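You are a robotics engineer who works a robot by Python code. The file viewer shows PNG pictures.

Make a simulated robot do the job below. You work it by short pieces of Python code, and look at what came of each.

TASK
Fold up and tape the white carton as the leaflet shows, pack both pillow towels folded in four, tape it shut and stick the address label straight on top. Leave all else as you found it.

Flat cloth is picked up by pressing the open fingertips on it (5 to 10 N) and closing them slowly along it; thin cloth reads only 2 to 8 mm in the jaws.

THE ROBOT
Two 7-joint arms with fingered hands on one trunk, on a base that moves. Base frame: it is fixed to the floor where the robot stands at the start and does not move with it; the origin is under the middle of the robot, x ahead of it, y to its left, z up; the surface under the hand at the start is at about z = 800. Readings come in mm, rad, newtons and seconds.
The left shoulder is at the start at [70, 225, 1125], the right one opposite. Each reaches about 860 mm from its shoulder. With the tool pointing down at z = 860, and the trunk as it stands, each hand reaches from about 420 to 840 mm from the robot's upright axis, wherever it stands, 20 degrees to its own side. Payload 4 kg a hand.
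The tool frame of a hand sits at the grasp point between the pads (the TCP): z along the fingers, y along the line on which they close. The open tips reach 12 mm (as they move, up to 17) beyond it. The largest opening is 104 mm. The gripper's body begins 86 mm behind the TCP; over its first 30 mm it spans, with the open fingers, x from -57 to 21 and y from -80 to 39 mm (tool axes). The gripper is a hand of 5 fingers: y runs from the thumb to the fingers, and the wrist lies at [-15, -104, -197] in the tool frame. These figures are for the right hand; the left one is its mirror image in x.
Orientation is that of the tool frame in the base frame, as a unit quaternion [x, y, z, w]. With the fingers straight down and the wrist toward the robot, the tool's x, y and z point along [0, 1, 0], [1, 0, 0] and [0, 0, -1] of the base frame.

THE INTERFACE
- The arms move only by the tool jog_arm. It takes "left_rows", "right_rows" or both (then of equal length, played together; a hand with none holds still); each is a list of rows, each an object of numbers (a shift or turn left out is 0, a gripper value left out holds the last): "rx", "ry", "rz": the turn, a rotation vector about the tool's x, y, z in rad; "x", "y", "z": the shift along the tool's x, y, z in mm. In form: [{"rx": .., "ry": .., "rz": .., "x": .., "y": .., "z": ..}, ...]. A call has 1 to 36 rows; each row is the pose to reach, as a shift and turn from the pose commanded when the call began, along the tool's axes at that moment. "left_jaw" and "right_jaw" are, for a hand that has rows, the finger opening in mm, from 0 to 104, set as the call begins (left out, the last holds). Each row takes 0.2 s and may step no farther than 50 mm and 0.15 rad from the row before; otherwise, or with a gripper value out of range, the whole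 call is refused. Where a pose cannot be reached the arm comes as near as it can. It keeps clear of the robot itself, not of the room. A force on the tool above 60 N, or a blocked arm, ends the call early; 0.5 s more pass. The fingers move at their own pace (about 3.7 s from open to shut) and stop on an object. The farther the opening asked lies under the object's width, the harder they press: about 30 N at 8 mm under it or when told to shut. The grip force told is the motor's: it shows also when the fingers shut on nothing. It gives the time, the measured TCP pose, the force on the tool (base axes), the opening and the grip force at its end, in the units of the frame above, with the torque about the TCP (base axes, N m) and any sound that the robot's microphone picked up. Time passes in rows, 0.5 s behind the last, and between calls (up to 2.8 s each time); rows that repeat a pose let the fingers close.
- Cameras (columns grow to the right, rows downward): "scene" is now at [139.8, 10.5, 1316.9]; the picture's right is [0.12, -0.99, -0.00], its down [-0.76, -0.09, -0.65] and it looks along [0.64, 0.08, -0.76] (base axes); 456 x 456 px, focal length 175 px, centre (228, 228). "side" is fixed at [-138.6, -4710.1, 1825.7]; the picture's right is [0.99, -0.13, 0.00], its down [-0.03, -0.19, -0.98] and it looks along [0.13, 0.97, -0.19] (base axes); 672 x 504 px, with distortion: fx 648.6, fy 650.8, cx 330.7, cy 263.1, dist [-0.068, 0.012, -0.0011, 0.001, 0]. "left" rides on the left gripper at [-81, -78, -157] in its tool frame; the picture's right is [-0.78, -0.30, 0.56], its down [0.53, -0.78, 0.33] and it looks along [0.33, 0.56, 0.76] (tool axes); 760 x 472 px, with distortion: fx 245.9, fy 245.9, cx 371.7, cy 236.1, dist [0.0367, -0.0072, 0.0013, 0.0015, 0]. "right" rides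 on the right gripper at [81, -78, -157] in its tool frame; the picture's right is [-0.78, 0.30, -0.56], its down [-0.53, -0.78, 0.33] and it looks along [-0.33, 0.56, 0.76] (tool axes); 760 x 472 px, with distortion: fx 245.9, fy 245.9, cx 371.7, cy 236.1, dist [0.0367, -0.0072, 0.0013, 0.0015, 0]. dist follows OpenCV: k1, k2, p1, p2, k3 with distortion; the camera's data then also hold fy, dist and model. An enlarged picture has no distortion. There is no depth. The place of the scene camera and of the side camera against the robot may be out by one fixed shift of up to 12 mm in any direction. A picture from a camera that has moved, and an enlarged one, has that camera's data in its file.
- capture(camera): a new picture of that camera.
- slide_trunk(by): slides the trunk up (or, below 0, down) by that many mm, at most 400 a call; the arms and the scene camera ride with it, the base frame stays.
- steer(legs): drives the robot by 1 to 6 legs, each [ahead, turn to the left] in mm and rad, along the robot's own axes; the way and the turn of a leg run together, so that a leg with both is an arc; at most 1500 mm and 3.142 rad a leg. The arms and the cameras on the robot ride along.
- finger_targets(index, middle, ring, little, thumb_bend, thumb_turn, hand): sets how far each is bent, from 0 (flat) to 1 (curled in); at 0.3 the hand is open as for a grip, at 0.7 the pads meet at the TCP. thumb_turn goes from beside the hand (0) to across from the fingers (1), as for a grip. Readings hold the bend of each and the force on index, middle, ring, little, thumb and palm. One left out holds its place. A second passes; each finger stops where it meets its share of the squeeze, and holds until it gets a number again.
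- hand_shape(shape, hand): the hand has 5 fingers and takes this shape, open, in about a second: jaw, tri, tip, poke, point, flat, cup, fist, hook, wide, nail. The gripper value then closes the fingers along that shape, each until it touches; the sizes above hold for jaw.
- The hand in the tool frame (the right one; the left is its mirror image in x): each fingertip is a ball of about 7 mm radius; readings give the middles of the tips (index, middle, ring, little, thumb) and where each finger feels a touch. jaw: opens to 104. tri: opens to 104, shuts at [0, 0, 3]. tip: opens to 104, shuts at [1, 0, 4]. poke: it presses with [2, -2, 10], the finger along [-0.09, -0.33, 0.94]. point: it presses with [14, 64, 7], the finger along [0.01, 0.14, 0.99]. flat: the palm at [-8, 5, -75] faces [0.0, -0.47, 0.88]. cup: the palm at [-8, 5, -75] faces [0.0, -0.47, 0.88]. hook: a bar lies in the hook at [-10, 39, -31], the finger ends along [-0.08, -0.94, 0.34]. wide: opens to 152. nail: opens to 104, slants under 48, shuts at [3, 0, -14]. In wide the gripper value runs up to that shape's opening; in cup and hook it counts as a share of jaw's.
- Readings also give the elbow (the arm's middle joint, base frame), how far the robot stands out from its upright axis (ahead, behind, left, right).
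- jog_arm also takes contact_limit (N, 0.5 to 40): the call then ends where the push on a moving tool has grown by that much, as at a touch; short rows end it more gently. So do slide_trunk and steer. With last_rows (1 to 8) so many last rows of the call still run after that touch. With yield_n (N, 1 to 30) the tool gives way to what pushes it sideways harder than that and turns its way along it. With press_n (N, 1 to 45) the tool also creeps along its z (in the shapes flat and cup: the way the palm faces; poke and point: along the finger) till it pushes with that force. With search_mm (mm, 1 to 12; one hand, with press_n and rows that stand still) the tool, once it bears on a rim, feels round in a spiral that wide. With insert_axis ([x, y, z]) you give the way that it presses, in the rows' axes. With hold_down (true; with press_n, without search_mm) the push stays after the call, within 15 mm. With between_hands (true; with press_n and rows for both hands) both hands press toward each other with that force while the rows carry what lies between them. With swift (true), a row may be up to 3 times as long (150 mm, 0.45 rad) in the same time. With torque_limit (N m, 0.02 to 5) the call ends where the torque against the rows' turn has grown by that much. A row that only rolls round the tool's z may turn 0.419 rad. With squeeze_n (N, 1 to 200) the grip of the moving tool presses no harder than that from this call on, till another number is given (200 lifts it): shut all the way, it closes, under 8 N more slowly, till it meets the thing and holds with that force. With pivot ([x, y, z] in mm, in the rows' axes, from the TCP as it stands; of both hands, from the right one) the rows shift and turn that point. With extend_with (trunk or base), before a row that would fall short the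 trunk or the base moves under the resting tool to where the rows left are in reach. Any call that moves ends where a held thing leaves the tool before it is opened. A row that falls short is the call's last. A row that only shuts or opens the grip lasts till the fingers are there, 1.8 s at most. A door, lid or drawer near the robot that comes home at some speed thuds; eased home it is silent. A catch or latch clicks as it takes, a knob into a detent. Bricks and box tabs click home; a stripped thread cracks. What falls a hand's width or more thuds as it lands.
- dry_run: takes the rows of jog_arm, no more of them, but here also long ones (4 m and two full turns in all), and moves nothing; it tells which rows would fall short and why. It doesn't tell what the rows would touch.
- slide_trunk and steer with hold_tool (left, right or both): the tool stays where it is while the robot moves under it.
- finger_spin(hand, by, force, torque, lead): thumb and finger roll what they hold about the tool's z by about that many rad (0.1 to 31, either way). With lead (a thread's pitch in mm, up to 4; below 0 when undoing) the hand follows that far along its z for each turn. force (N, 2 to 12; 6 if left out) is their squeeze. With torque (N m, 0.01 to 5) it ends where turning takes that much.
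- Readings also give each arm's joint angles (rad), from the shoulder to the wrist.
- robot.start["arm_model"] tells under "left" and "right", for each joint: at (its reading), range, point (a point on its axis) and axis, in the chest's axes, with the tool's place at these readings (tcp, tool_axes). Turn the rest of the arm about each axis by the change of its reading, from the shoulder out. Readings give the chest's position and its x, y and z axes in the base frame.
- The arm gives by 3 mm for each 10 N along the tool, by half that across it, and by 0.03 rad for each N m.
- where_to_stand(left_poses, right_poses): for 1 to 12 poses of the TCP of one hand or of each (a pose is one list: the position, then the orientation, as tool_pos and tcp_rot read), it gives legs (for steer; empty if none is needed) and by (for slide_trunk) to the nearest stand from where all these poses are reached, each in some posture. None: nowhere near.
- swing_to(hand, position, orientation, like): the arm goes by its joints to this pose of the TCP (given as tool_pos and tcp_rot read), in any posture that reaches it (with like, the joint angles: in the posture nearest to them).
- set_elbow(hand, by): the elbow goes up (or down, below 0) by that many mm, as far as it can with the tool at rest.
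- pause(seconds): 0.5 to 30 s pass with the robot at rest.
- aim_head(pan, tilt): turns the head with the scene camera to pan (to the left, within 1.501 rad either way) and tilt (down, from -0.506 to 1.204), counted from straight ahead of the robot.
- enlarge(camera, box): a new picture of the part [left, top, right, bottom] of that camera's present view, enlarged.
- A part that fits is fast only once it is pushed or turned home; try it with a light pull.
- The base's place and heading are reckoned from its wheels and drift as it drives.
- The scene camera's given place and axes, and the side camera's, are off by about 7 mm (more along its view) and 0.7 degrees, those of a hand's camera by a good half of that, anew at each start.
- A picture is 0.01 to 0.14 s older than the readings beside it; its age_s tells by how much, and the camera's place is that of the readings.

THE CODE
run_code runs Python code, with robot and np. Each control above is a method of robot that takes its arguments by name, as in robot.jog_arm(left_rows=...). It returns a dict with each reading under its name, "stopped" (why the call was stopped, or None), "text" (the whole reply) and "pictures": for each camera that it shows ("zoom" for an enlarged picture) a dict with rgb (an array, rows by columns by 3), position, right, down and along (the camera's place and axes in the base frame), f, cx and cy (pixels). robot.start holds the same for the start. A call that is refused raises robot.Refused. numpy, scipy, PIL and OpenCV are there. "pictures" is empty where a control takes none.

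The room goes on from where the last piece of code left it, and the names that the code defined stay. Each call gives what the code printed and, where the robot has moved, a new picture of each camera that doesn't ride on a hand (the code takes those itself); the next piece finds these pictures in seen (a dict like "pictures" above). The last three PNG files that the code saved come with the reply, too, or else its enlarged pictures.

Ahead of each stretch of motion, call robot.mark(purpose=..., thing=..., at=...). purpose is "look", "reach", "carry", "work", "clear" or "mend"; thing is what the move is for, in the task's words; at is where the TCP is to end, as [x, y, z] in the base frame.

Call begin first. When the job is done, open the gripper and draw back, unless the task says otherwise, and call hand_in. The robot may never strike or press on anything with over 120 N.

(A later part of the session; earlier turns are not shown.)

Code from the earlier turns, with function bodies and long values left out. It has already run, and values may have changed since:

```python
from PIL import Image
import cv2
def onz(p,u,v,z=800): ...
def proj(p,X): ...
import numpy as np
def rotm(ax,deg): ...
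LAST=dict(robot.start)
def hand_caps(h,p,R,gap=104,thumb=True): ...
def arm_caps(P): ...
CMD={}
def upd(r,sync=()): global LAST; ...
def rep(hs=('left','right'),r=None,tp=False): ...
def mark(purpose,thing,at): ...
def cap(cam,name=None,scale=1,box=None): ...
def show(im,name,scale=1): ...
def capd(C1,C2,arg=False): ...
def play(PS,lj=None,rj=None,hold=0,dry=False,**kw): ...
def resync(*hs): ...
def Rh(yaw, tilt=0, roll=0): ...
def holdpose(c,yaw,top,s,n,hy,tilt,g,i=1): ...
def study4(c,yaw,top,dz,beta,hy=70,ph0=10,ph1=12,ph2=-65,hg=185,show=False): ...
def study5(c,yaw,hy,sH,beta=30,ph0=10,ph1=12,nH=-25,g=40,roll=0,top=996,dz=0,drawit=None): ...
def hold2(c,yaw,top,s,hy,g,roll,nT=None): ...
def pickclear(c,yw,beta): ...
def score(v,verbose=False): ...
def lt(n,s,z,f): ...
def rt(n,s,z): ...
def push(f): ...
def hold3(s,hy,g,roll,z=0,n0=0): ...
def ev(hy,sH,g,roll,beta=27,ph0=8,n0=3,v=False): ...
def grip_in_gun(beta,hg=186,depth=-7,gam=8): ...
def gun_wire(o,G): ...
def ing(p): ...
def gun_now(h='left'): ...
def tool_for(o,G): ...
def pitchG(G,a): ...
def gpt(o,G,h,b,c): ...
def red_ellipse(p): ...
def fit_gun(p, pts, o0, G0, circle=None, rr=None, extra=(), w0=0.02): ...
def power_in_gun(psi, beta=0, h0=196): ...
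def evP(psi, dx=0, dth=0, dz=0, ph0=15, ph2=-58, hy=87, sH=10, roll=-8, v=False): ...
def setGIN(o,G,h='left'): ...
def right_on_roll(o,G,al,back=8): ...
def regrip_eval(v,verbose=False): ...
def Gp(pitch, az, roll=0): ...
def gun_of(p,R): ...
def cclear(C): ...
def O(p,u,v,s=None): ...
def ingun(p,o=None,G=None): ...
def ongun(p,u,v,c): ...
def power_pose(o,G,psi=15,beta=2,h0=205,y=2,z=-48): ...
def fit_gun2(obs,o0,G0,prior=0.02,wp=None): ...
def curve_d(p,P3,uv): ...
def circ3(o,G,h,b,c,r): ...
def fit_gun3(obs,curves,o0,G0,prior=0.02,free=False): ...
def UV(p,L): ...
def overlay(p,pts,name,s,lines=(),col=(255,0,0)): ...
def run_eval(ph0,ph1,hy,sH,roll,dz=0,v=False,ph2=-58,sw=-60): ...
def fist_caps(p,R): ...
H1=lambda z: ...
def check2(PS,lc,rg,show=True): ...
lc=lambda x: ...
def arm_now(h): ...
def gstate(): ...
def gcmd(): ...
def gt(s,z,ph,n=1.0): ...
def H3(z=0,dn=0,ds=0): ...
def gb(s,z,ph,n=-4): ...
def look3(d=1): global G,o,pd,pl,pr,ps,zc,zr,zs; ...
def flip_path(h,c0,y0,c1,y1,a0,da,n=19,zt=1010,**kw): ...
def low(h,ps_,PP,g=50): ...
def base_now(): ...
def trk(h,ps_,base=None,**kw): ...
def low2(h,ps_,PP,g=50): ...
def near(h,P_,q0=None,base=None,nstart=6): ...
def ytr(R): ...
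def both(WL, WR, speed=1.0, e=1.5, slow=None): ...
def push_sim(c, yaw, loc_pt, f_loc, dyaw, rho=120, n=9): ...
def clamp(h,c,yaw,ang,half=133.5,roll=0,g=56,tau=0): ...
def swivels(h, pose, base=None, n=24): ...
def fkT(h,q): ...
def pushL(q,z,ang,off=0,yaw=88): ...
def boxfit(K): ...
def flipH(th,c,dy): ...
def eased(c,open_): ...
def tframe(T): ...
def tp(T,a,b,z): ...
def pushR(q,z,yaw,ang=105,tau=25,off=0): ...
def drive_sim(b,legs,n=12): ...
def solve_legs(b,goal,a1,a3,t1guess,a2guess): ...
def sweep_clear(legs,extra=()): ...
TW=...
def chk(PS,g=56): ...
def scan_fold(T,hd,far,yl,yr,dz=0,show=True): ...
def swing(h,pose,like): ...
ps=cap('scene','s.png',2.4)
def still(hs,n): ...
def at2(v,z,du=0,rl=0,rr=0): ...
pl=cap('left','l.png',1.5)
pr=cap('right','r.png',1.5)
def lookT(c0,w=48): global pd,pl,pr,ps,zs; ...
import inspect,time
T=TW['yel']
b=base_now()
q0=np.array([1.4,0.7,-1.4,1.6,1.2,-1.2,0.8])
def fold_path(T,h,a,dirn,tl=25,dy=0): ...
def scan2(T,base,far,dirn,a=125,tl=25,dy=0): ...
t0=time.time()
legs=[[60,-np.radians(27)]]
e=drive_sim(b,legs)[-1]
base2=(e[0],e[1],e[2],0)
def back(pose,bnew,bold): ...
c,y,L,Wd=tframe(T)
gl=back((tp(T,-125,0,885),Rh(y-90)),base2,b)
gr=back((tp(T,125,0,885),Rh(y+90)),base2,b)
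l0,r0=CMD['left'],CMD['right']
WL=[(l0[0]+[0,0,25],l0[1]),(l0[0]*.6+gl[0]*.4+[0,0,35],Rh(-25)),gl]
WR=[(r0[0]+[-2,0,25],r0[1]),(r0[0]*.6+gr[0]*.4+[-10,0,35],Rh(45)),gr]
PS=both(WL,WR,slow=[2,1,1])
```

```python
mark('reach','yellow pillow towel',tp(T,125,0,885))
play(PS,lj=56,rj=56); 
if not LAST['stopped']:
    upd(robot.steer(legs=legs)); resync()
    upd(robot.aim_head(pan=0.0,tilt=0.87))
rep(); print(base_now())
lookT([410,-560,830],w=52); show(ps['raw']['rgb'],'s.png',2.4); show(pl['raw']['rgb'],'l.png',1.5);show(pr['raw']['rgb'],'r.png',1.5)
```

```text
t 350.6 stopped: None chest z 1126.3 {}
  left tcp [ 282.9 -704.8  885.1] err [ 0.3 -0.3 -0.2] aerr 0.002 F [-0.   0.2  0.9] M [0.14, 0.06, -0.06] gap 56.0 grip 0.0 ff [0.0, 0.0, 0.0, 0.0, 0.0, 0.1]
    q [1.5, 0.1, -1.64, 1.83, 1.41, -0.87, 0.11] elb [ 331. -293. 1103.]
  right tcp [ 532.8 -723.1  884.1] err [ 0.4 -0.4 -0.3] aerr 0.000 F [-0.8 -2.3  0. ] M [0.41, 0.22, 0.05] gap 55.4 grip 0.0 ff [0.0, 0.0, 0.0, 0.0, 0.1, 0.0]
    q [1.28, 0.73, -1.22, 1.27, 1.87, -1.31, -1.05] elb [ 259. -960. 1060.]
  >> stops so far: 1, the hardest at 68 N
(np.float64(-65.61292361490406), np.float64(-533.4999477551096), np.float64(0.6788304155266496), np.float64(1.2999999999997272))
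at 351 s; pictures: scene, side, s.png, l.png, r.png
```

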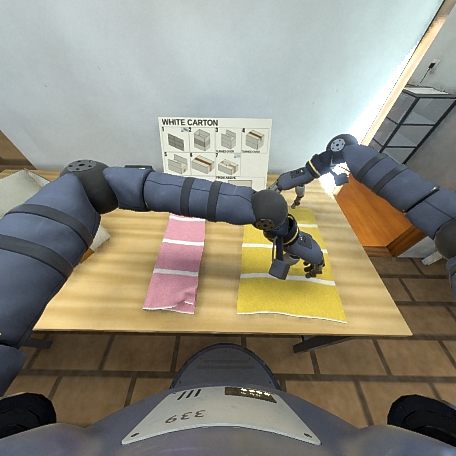

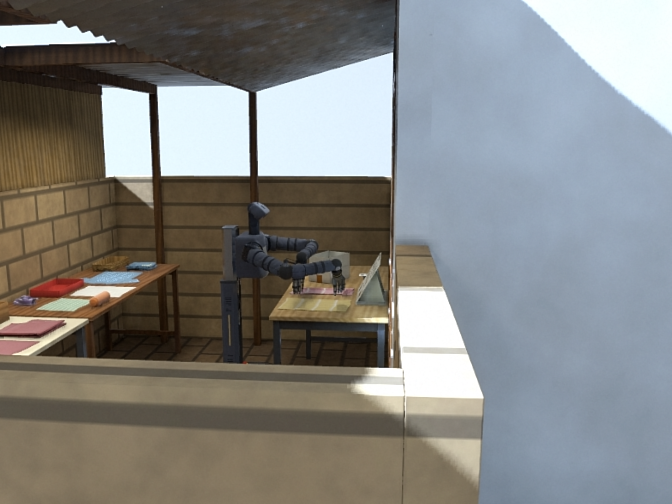

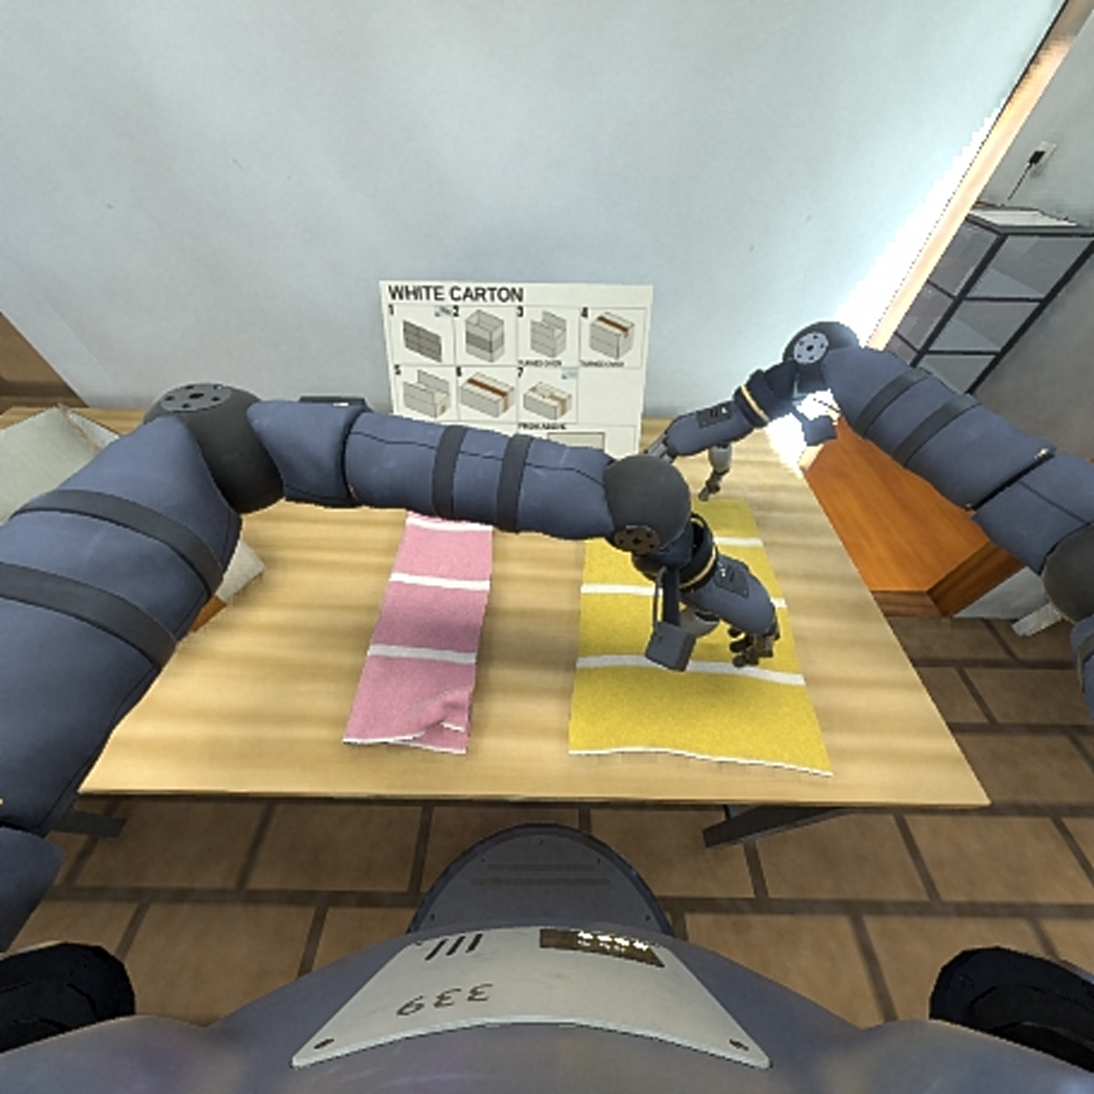

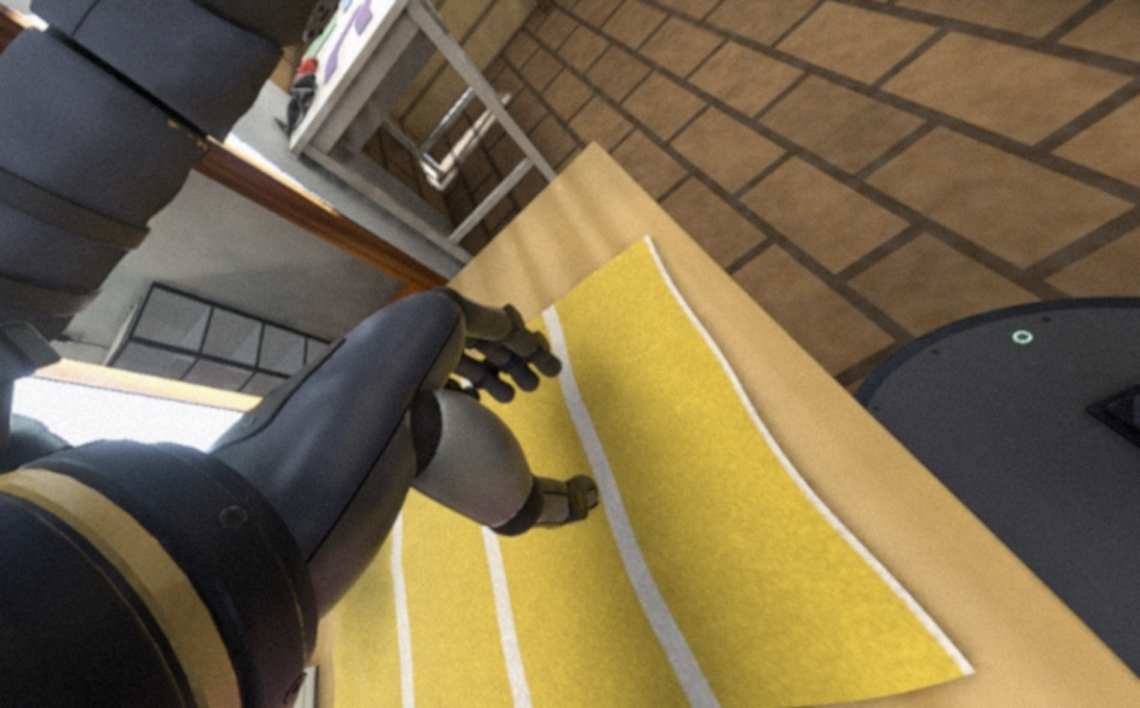

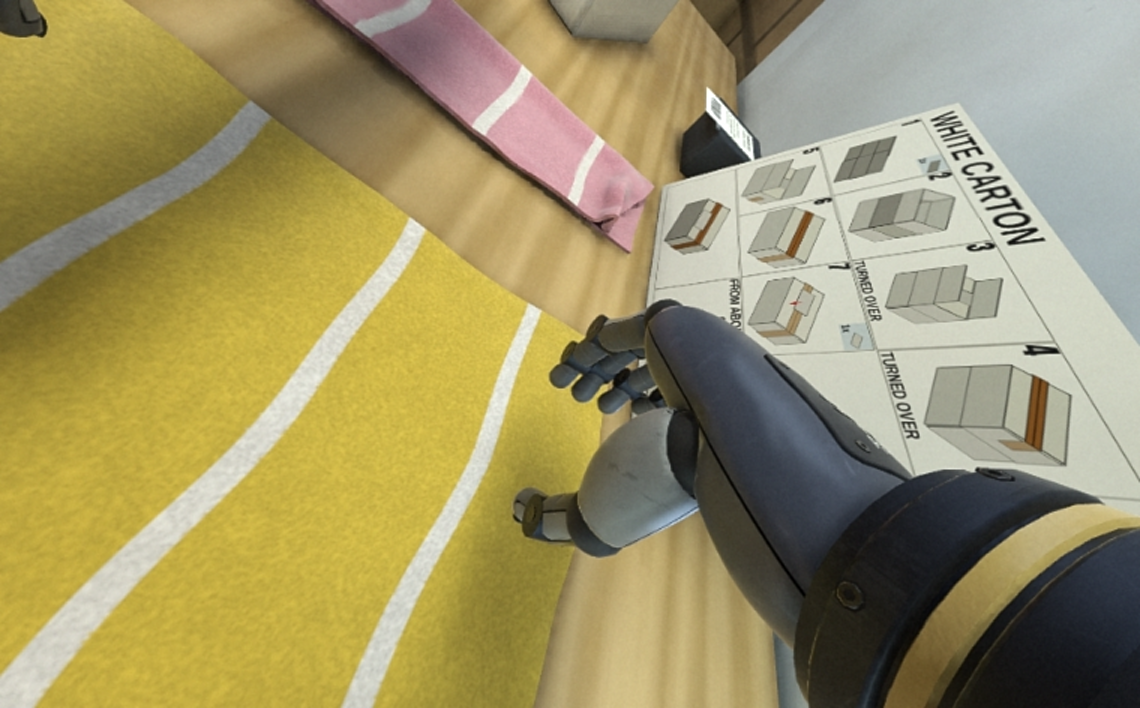

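```python
z_=804
print('left cam NL,NR',onz(*O(pl,974,673),z_),onz(*O(pl,650,236),z_),'stripe1 right end',onz(*O(pl,548,309),z_))
print('scene NL,NR',onz(*O(ps,569,753),z_),onz(*O(ps,832,775),z_),'s1',onz(*O(ps,577,663),z_),onz(*O(ps,805,680),z_),'s2',onz(*O(ps,582,589),z_),onz(*O(ps,787,604),z_),'s3 r',onz(*O(ps,763,543),z_),'FR',onz(*O(ps,749,501),z_))
print('right cam left edge',[onz(*O(pr,*q),z_).round().tolist() for q in [(260,108),(418,223),(535,308)]])
print('pink',[onz(*O(ps,*q),809).round().tolist() for q in [(343,741),(467,752),(369,650),(476,658),(390,577),(490,586),(406,522)]],[onz(*O(pr,*q),806).round().tolist() for q in [(630,253),(655,187),(575,200),(480,130),(362,30)]])
def ortho(p,u0,u1,v0,v1,z=804,s=1.5):
    U,V=np.meshgrid(np.arange(u1,u0,-1/s),np.arange(v1,v0,-1/s),indexing='ij'); X=np.stack([U,V,U*0+z],-1).reshape(-1,3)
    uv=proj(p,X).reshape(U.shape+(2,)).astype(np.float32); D=X-p['position']; ok=(D@np.array(p['along'])>0.4*np.linalg.norm(D,axis=1)).reshape(U.shape)
    im=cv2.remap(p['raw']['rgb'],uv[...,0],uv[...,1],cv2.INTER_CUBIC); im[~ok]=0; im=im.copy()
    for u in range(int(np.ceil(u0/50))*50,int(u1),50):
        for v in range(int(np.ceil(v0/50))*50,int(v1),50):
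            q=(int((v1-v)*s),int((u1-u)*s)); cv2.circle(im,q,1,(0,0,255),-1)
            if u%100==0 and v%100==0: cv2.putText(im,'%d,%d'%(u,v),(q[0]+2,q[1]-2),0,0.35,(0,0,255),1)
    return im
Image.fromarray(ortho(ps,140,680,-950,-250)).save('o.png')
```

```text
left cam NL,NR [ 198.8 -563.6  804. ] [ 182.1 -841.1  804. ] stripe1 right end [ 288.3 -850.7  804. ]
scene NL,NR [ 204.3 -559.   804. ] [ 188.4 -839.   804. ] s1 [ 308.8 -570.5  804. ] [ 293.1 -849.4  804. ] s2 [ 420.7 -580.5  804. ] [ 402.7 -865.4  804. ] s3 r [ 514.6 -866.8  804. ] FR [ 609.3 -872.3  804. ]
right cam left edge [[301.0, -569.0, 804.0], [414.0, -579.0, 804.0], [526.0, -588.0, 804.0]]
pink [[210.0, -312.0, 809.0], [202.0, -449.0, 809.0], [318.0, -309.0, 809.0], [310.0, -444.0, 809.0], [431.0, -306.0, 809.0], [419.0, -450.0, 809.0], [539.0, -303.0, 809.0]] [[613.0, -441.0, 806.0], [635.0, -280.0, 806.0], [528.0, -427.0, 806.0], [412.0, -436.0, 806.0], [297.0, -431.0, 806.0]]
at 351 s; pictures: o.png
```

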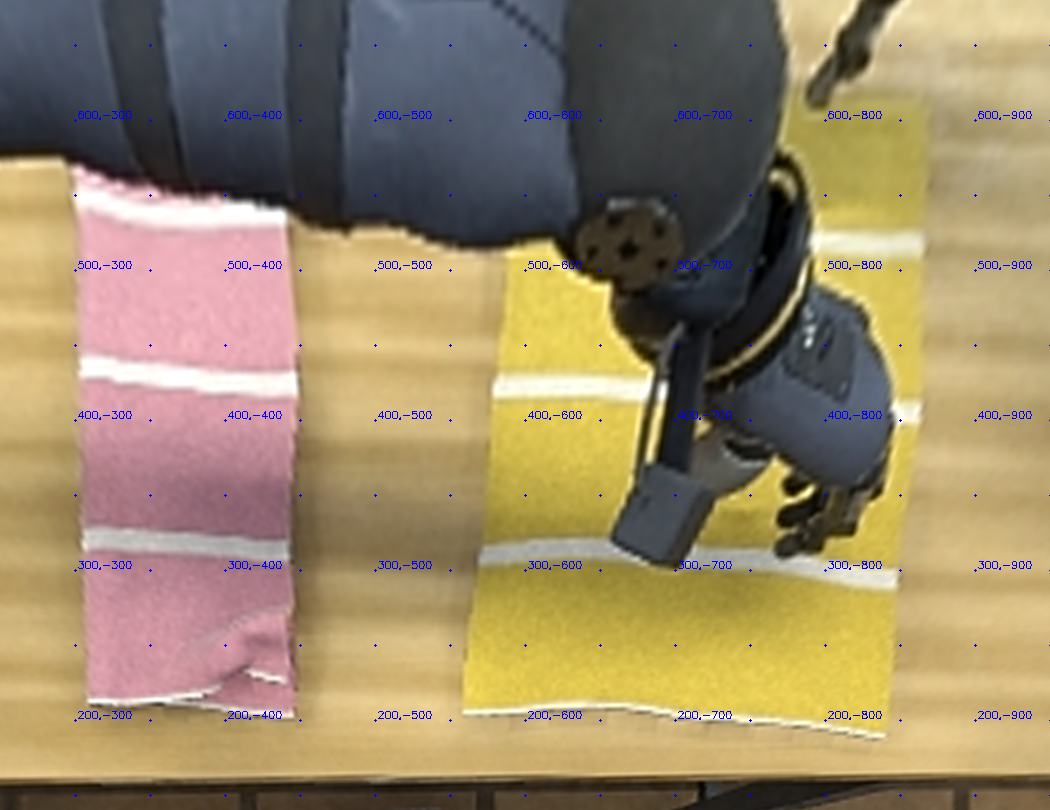

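```python
T=TW['yel']={'FL':(620,-595),'FR':(609,-873),'NL':(201,-562),'NR':(185,-841)}; c,y,L,Wd=tframe(T); print(c,y)
gl=(np.array([280,-708.5,816.]),Rh(y-90)); gr=(np.array([528,-728.5,816.]),Rh(y+90))
PS=both([gl],[gr],speed=0.5)
mark('reach','yellow pillow towel',gr[0])
play(PS)
mark('work','yellow pillow towel',gr[0])
play(still(('left','right'),5),press_n=8); rep(tp=True)
play(still(('left','right'),12),lj=0,rj=0,press_n=8); rep(tp=True)
lookT([410,-720,830],w=48)
```

```text
[ 403.8 -717.8] -4.409100089916517
t 353.4 stopped: None chest z 1126.3 {}
  left tcp [ 280.2 -709.4  813.8] err [-0.1  0.3  2.3] aerr 0.008 F [-0.4  1.1  7.8] M [0.03, -0.17, 0.17] gap 56.2 grip 0.1 ff [0.0, 0.0, 0.1, 0.1, 0.1, 0.0]
    q [1.37, 0.07, -1.74, 1.76, 1.28, -0.78, 0.09] elb [ 325. -299. 1058.]
    tips [[271.5, -743.1, 810.4], [287.9, -744.7, 809.6], [305.1, -746.8, 814.2], [319.7, -749.5, 827.0], [282.0, -674.1, 810.6]]
  right tcp [ 528.3 -728.3  813.1] err [-0.2 -1.   2.2] aerr 0.008 F [-0.5 -3.3  7.5] M [0.36, 0.09, 0.0] gap 55.8 grip 0.0 ff [0.0, 0.0, 0.1, 0.1, 0.0, 0.0]
    q [1.15, 0.72, -1.21, 1.22, 1.84, -1.22, -1.15] elb [ 251. -958. 1027.]
    tips [[524.9, -693.9, 808.9], [541.5, -693.8, 810.4], [558.5, -694.6, 813.2], [573.5, -693.3, 825.5], [526.0, -765.4, 810.9]]
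  >> left joints allow a turn about the tool's z of: [1.571, -1.92]
  >> right joints allow a turn about the tool's z of: [3.84, -1.745]
  >> stops so far: 1, the hardest at 68 N
t 358.6 stopped: None chest z 1126.3 {}
  left tcp [ 280.1 -708.9  814. ] err [-0.1 -0.2  2.2] aerr 0.007 F [-0.4 -0.7  7.5] M [0.32, -0.14, 0.04] gap 0.0 grip 30.1 ff [0.0, 0.0, 0.0, 0.0, 0.1, 0.1]
    q [1.37, 0.07, -1.74, 1.76, 1.28, -0.78, 0.08] elb [ 324. -299. 1058.]
    tips [[273.6, -711.6, 809.9], [293.1, -711.7, 811.3], [308.4, -711.7, 813.5], [321.7, -713.6, 826.6], [281.7, -699.3, 810.8]]
  right tcp [ 527.8 -728.2  814. ] err [-0.1 -0.7  2.3] aerr 0.007 F [-0.2 -2.3  7.8] M [0.23, 0.01, -0.08] gap 0.0 grip 30.5 ff [0.0, 0.1, 0.0, 0.0, 0.0, 0.0]
    q [1.15, 0.72, -1.21, 1.23, 1.84, -1.22, -1.14] elb [ 251. -958. 1027.]
    tips [[520.9, -722.9, 809.1], [540.5, -727.5, 809.7], [555.8, -731.8, 813.1], [571.9, -729.3, 826.0], [525.9, -738.4, 809.4]]
  >> left joints allow a turn about the tool's z of: [1.571, -1.92]
  >> right joints allow a turn about the tool's z of: [3.84, -1.745]
  >> stops so far: 1, the hardest at 68 N
at 359 s; pictures: scene, side, l.png, r.png, zs.png
```

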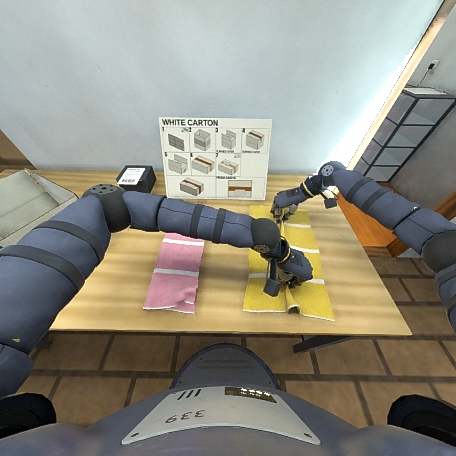

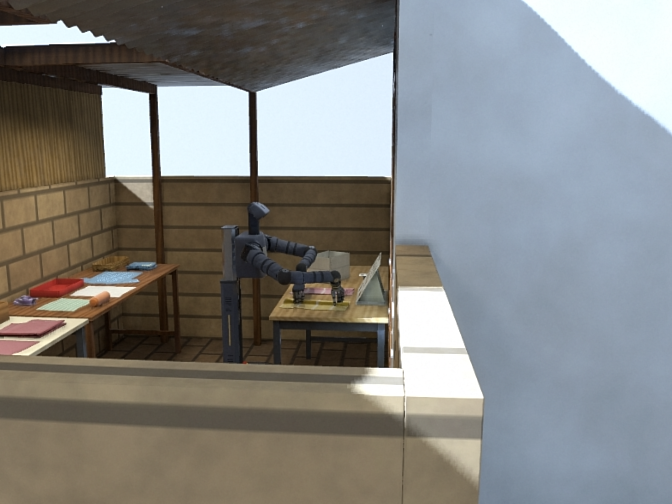

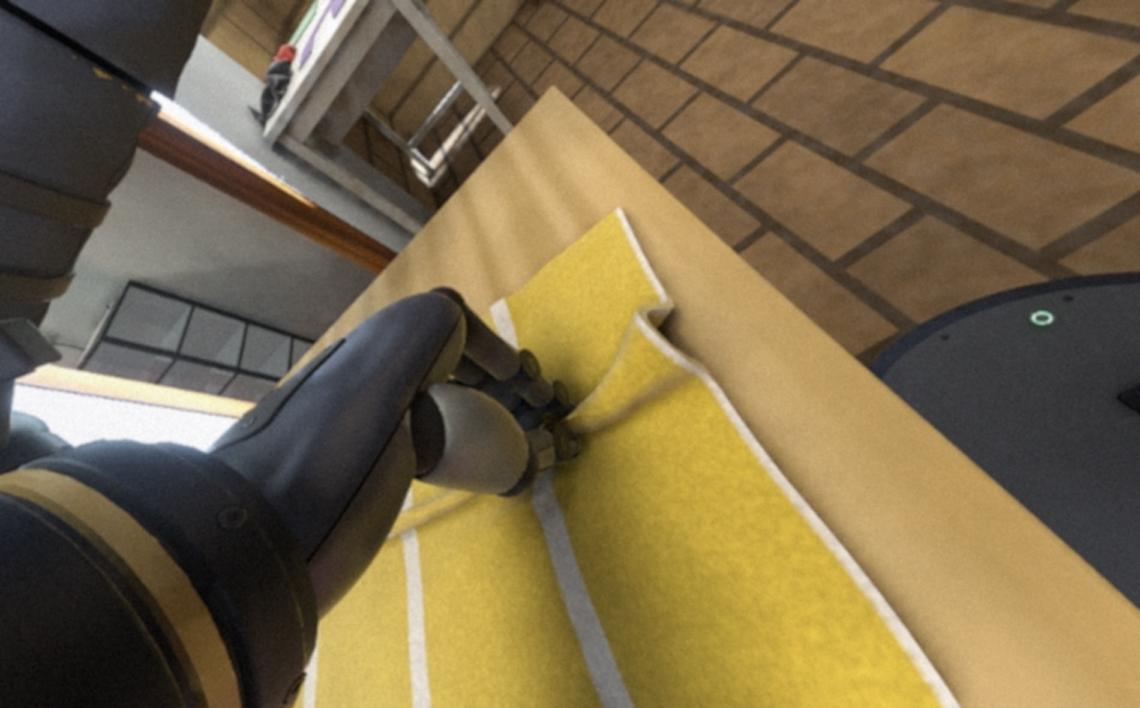

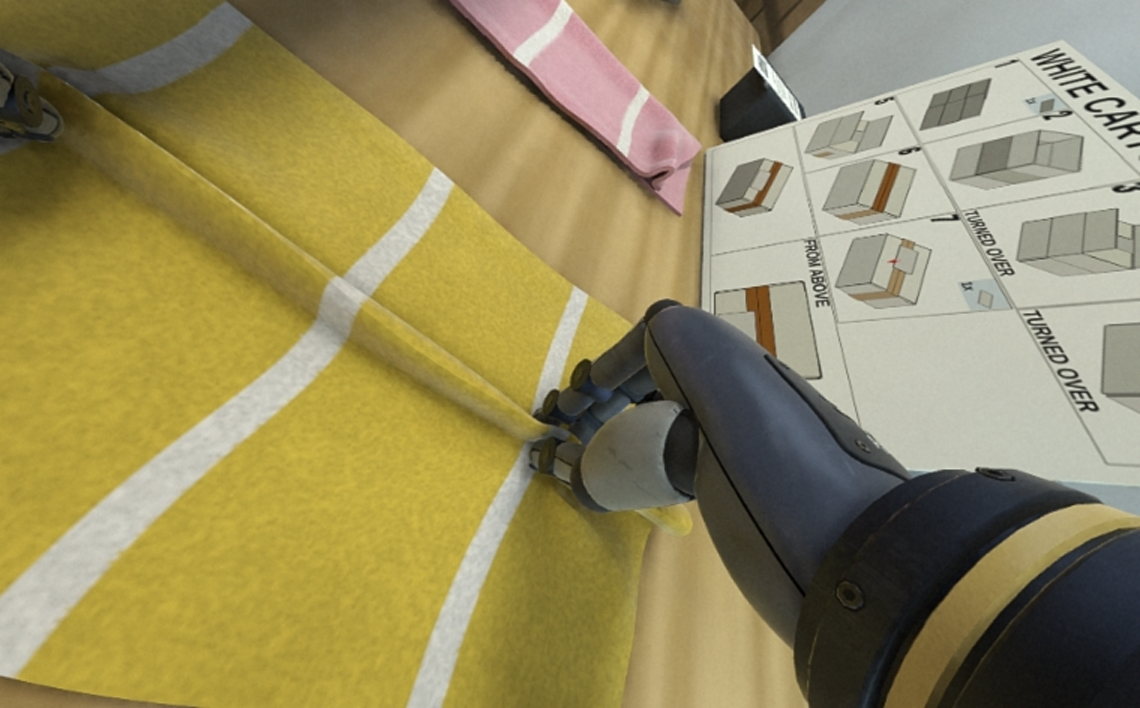

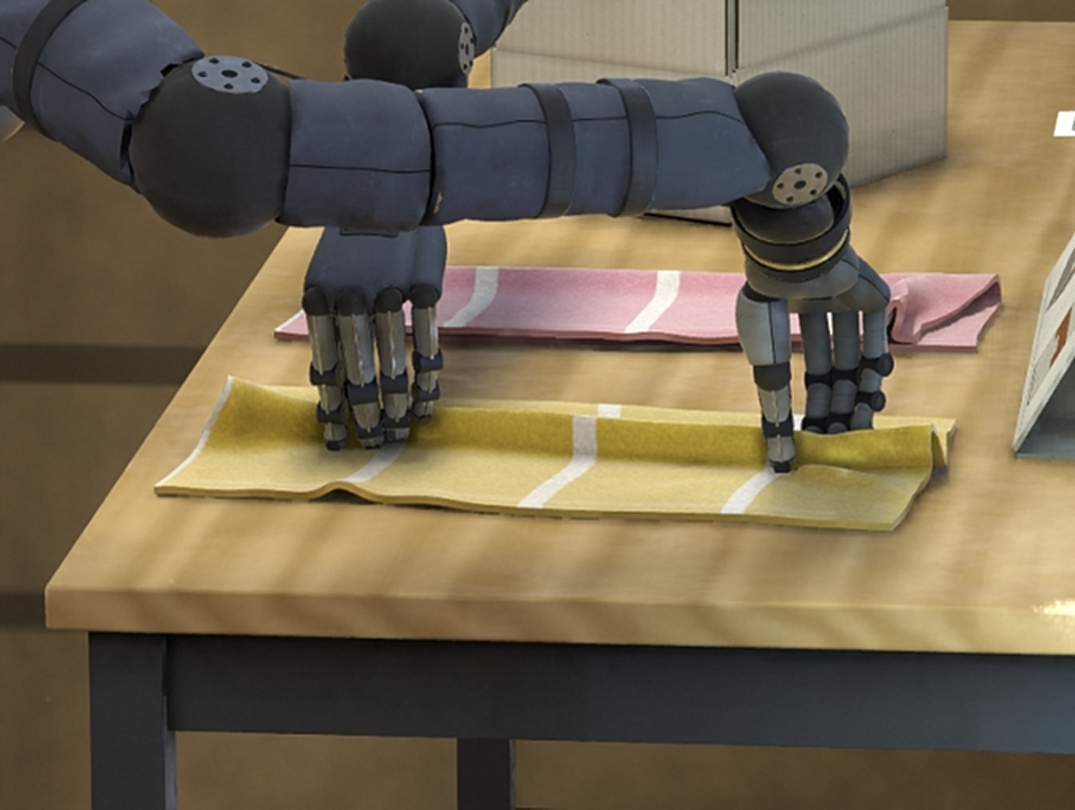

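```python
l0,r0=CMD['left'],CMD['right']
gl=(np.array([280,-712,940.]),l0[1]); gr=(np.array([528,-732,940.]),r0[1])
mark('work','yellow pillow towel',gr[0])
play(both([gl],[gr],speed=0.35)); rep()
lookT([410,-720,870],w=48)
```

```text
t 361.2 stopped: None chest z 1126.3 {}
  left tcp [ 280.  -712.2  937.7] err [-0.  -0.2 -2.3] aerr 0.005 F [-1.7  0.7 -0.4] M [-0.19, -0.27, 0.05] gap 0.0 grip 29.6 ff [0.0, 0.0, 0.0, 0.0, 0.0, 0.0]
    q [1.57, 0.07, -1.54, 1.82, 1.51, -0.95, 0.1] elb [ 333. -299. 1126.]
  right tcp [ 528.5 -733.2  937.6] err [ 0.5 -1.2 -2.4] aerr 0.006 F [-0.7 -1.9  0. ] M [0.38, 0.39, -0.09] gap 0.0 grip 30.1 ff [0.1, 0.1, 0.1, 0.0, 0.0, 0.0]
    q [1.35, 0.75, -1.17, 1.3, 1.89, -1.4, -0.99] elb [ 258. -968. 1079.]
  >> left joints allow a turn about the tool's z of: [1.571, -1.745]
  >> right joints allow a turn about the tool's z of: [4.014, -1.745]
  >> stops so far: 1, the hardest at 68 N
at 363 s; pictures: scene, side, l.png, r.png, zs.png
```

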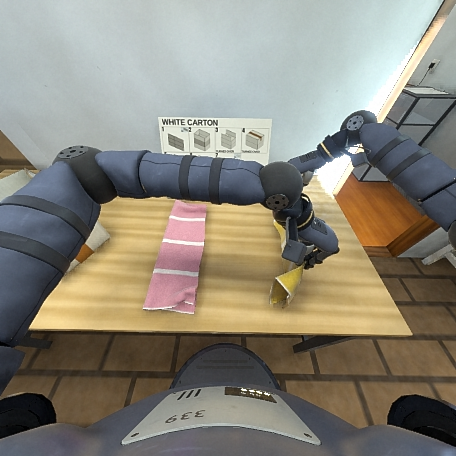

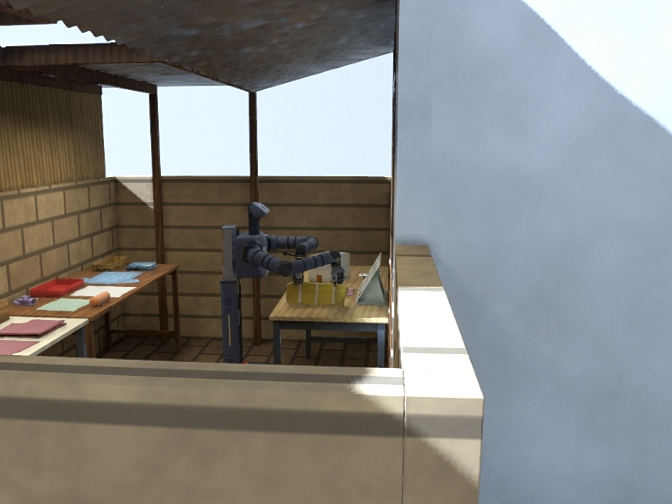

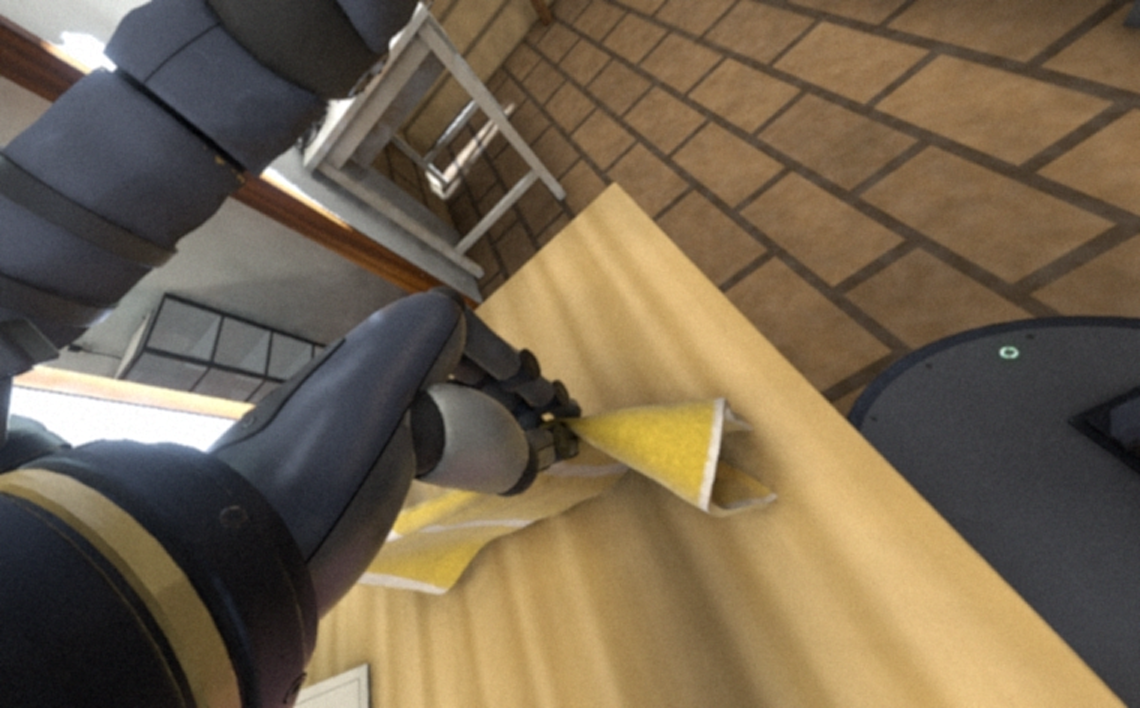

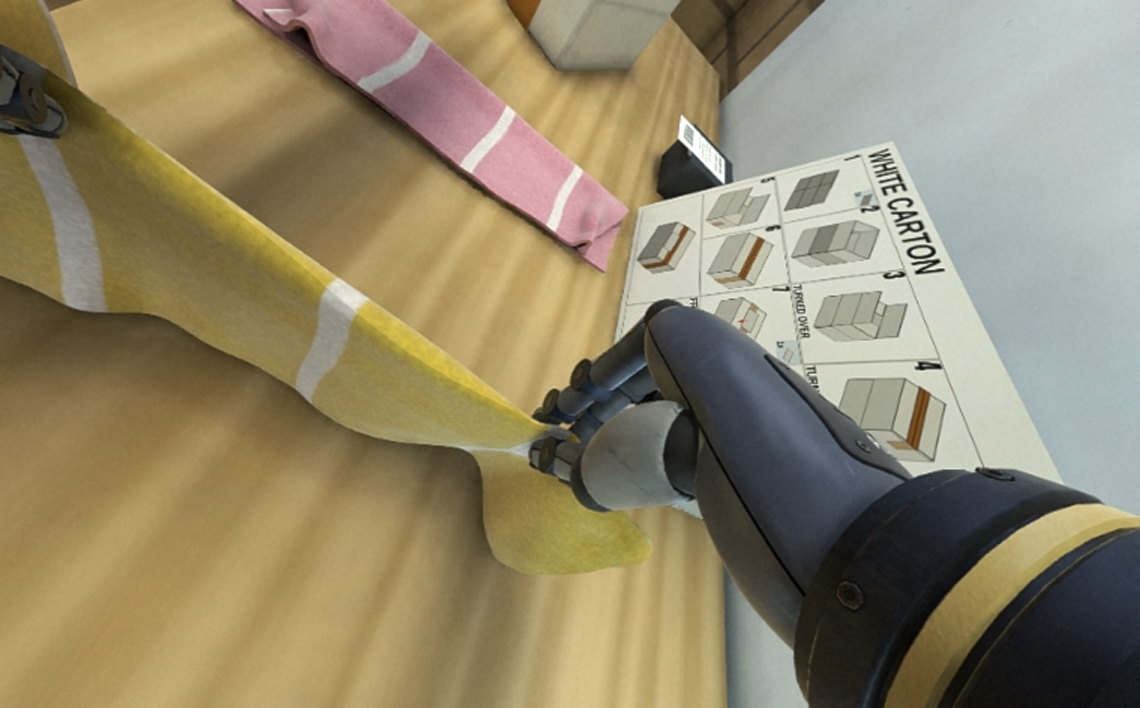

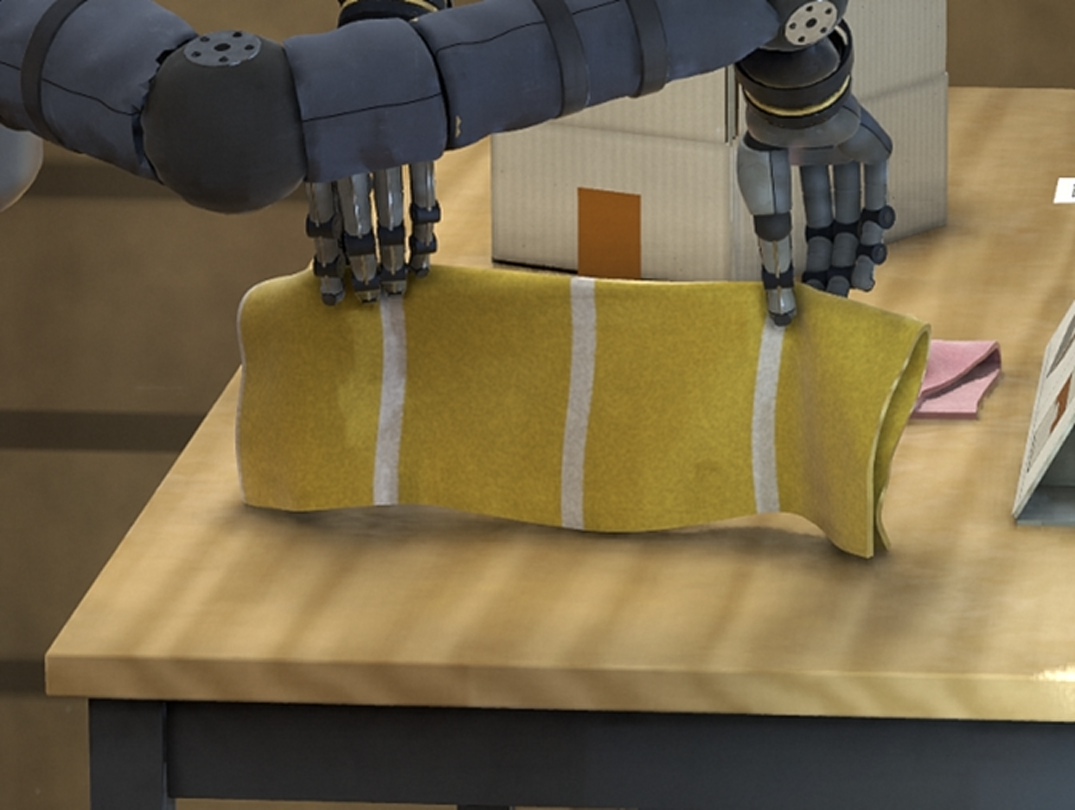

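```python
l0,r0=CMD['left'],CMD['right']; ev=rotm('z',y)@[0,1,0]; ev=np.array([0,1,0.])
arcY=((35,918,0.15),(75,888,0.45),(120,856,.8),(158,832,1))
WL=[(np.array([280,-712+d,z]),Rh(y-90,32*t)) for d,z,t in arcY]; WR=[(np.array([528,-732+d*1.06,z]),Rh(y+90,-32*t)) for d,z,t in arcY]
PS=both(WL,WR,speed=0.45)
if chk(PS,20):
    mark('work','yellow pillow towel',WR[-1][0]); play(PS); rep()
    lookT([410,-640,840],w=48)
```

```text
left err 0.0 m 0.41 low (13, 11, 20) [0.73, 0.79, -1.21, 2.07, 1.81, -0.62, -0.95]
right err 0.0 m 0.53 low (13, 11, 4) [1.42, 0.13, -1.52, 1.0, 1.48, -1.44, -0.61]
gap 108
dry 12 rows: every row is in reach
t 365.5 stopped: None chest z 1126.2 {}
  left tcp [ 280.5 -554.4  830. ] err [ 0.5 -0.4 -2. ] aerr 0.003 F [-0.9 -2.1  0.6] M [0.22, -0.02, -0.04] gap 0.0 grip 30.1 ff [0.0, 0.0, 0.0, 0.1, 0.0, 0.1]
    q [0.92, 0.82, -1.44, 2.06, 1.96, -0.48, -1.04] elb [191. -78. 982.]
  right tcp [ 527.7 -565.6  829.6] err [-0.3 -1.1 -2.4] aerr 0.004 F [-0.9 -1.3  0.2] M [0.44, 0.02, 0.2] gap 0.0 grip 29.9 ff [0.1, 0.0, 0.0, 0.0, 0.1, 0.1]
    q [1.41, 0.13, -1.52, 1.01, 1.46, -1.44, -0.61] elb [ 333. -778. 1074.]
  >> left joints allow a turn about the tool's z of: [4.538, -0.175]
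  >> right joints allow a turn about the tool's z of: [2.443, -0.524]
  >> stops so far: 1, the hardest at 68 N
at 366 s; pictures: scene, side, l.png, r.png, zs.png
```

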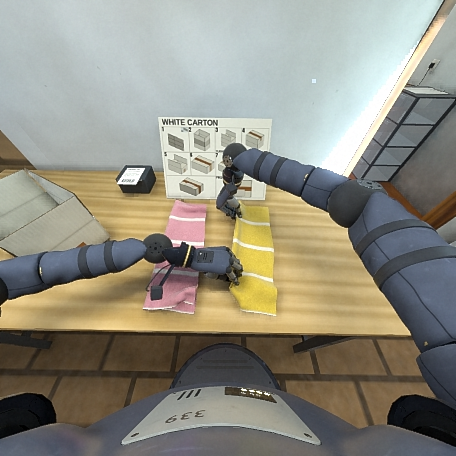

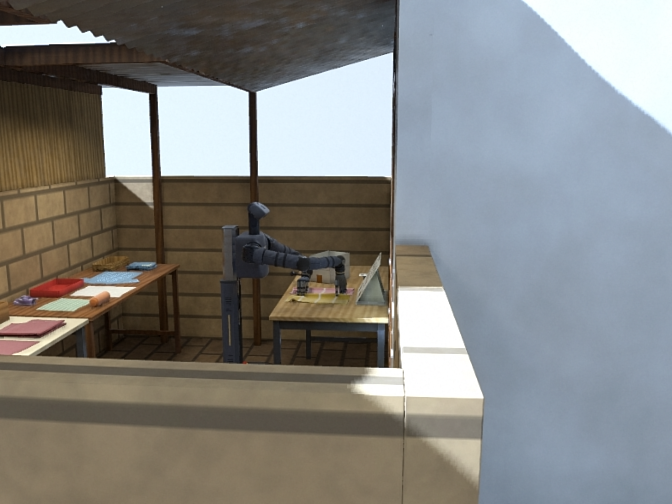

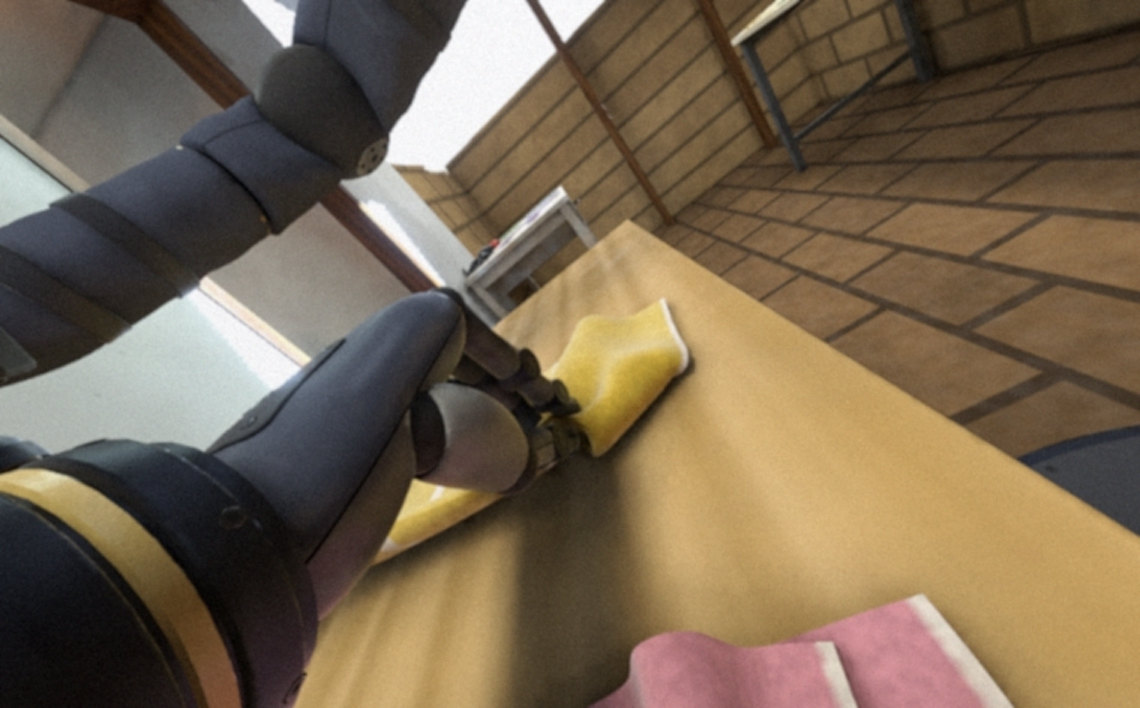

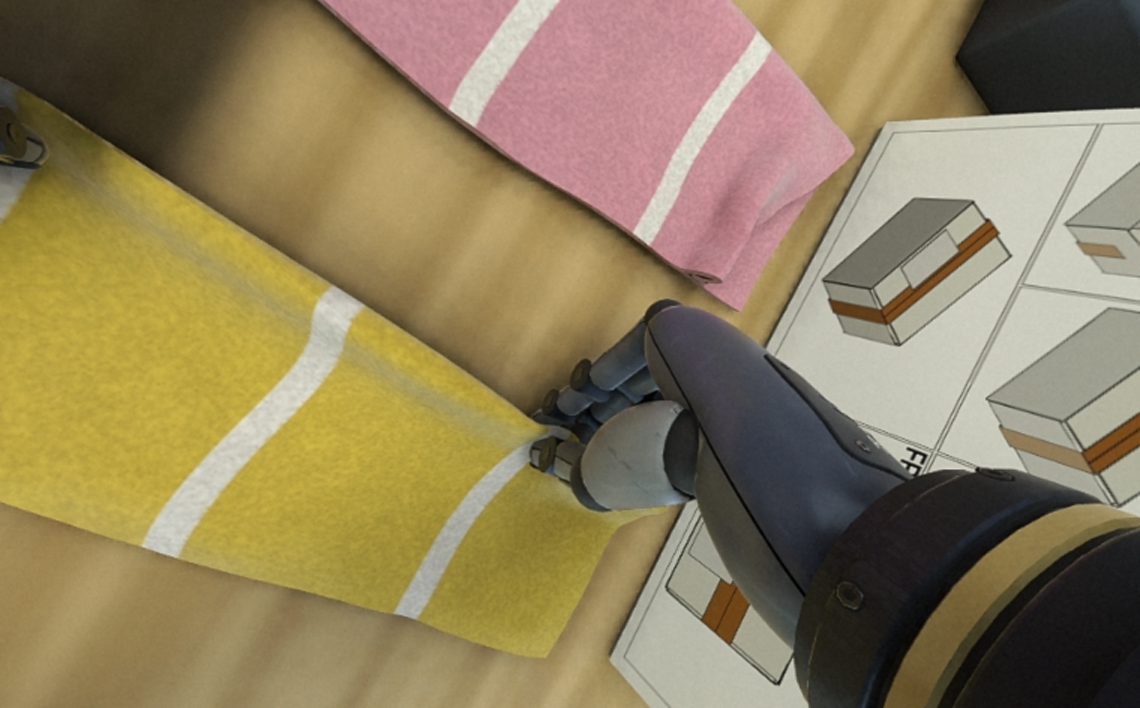

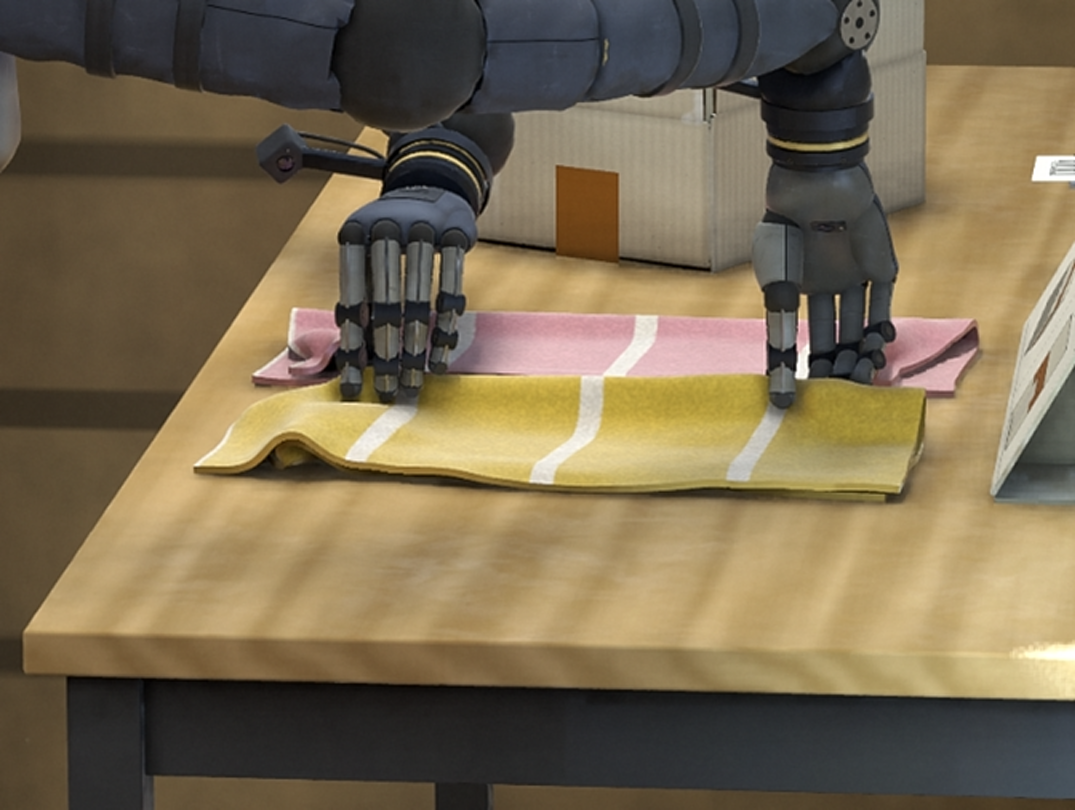

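```python
def zoom(cam,c0,w,name,s=1.6):
    p=cap(cam); c=proj(p,c0)[0]; H,Wd_=p['raw']['rgb'].shape[:2]; a=H/Wd_
    q=cap(cam,name,s,box=[max(c[0]-w,0),max(c[1]-w*a,0),min(c[0]+w,Wd_),min(c[1]+w*a,H)]); q['S']=s; return q
z1=zoom('scene',[240,-620,810],42,'z1.png',2); z2=zoom('side',[240,-640,810],14,'z2.png'); z3=zoom('left',[230,-620,810],80,'z3.png',1.4)
```

```text
at 366 s; pictures: z1.png, z2.png, z3.png
```

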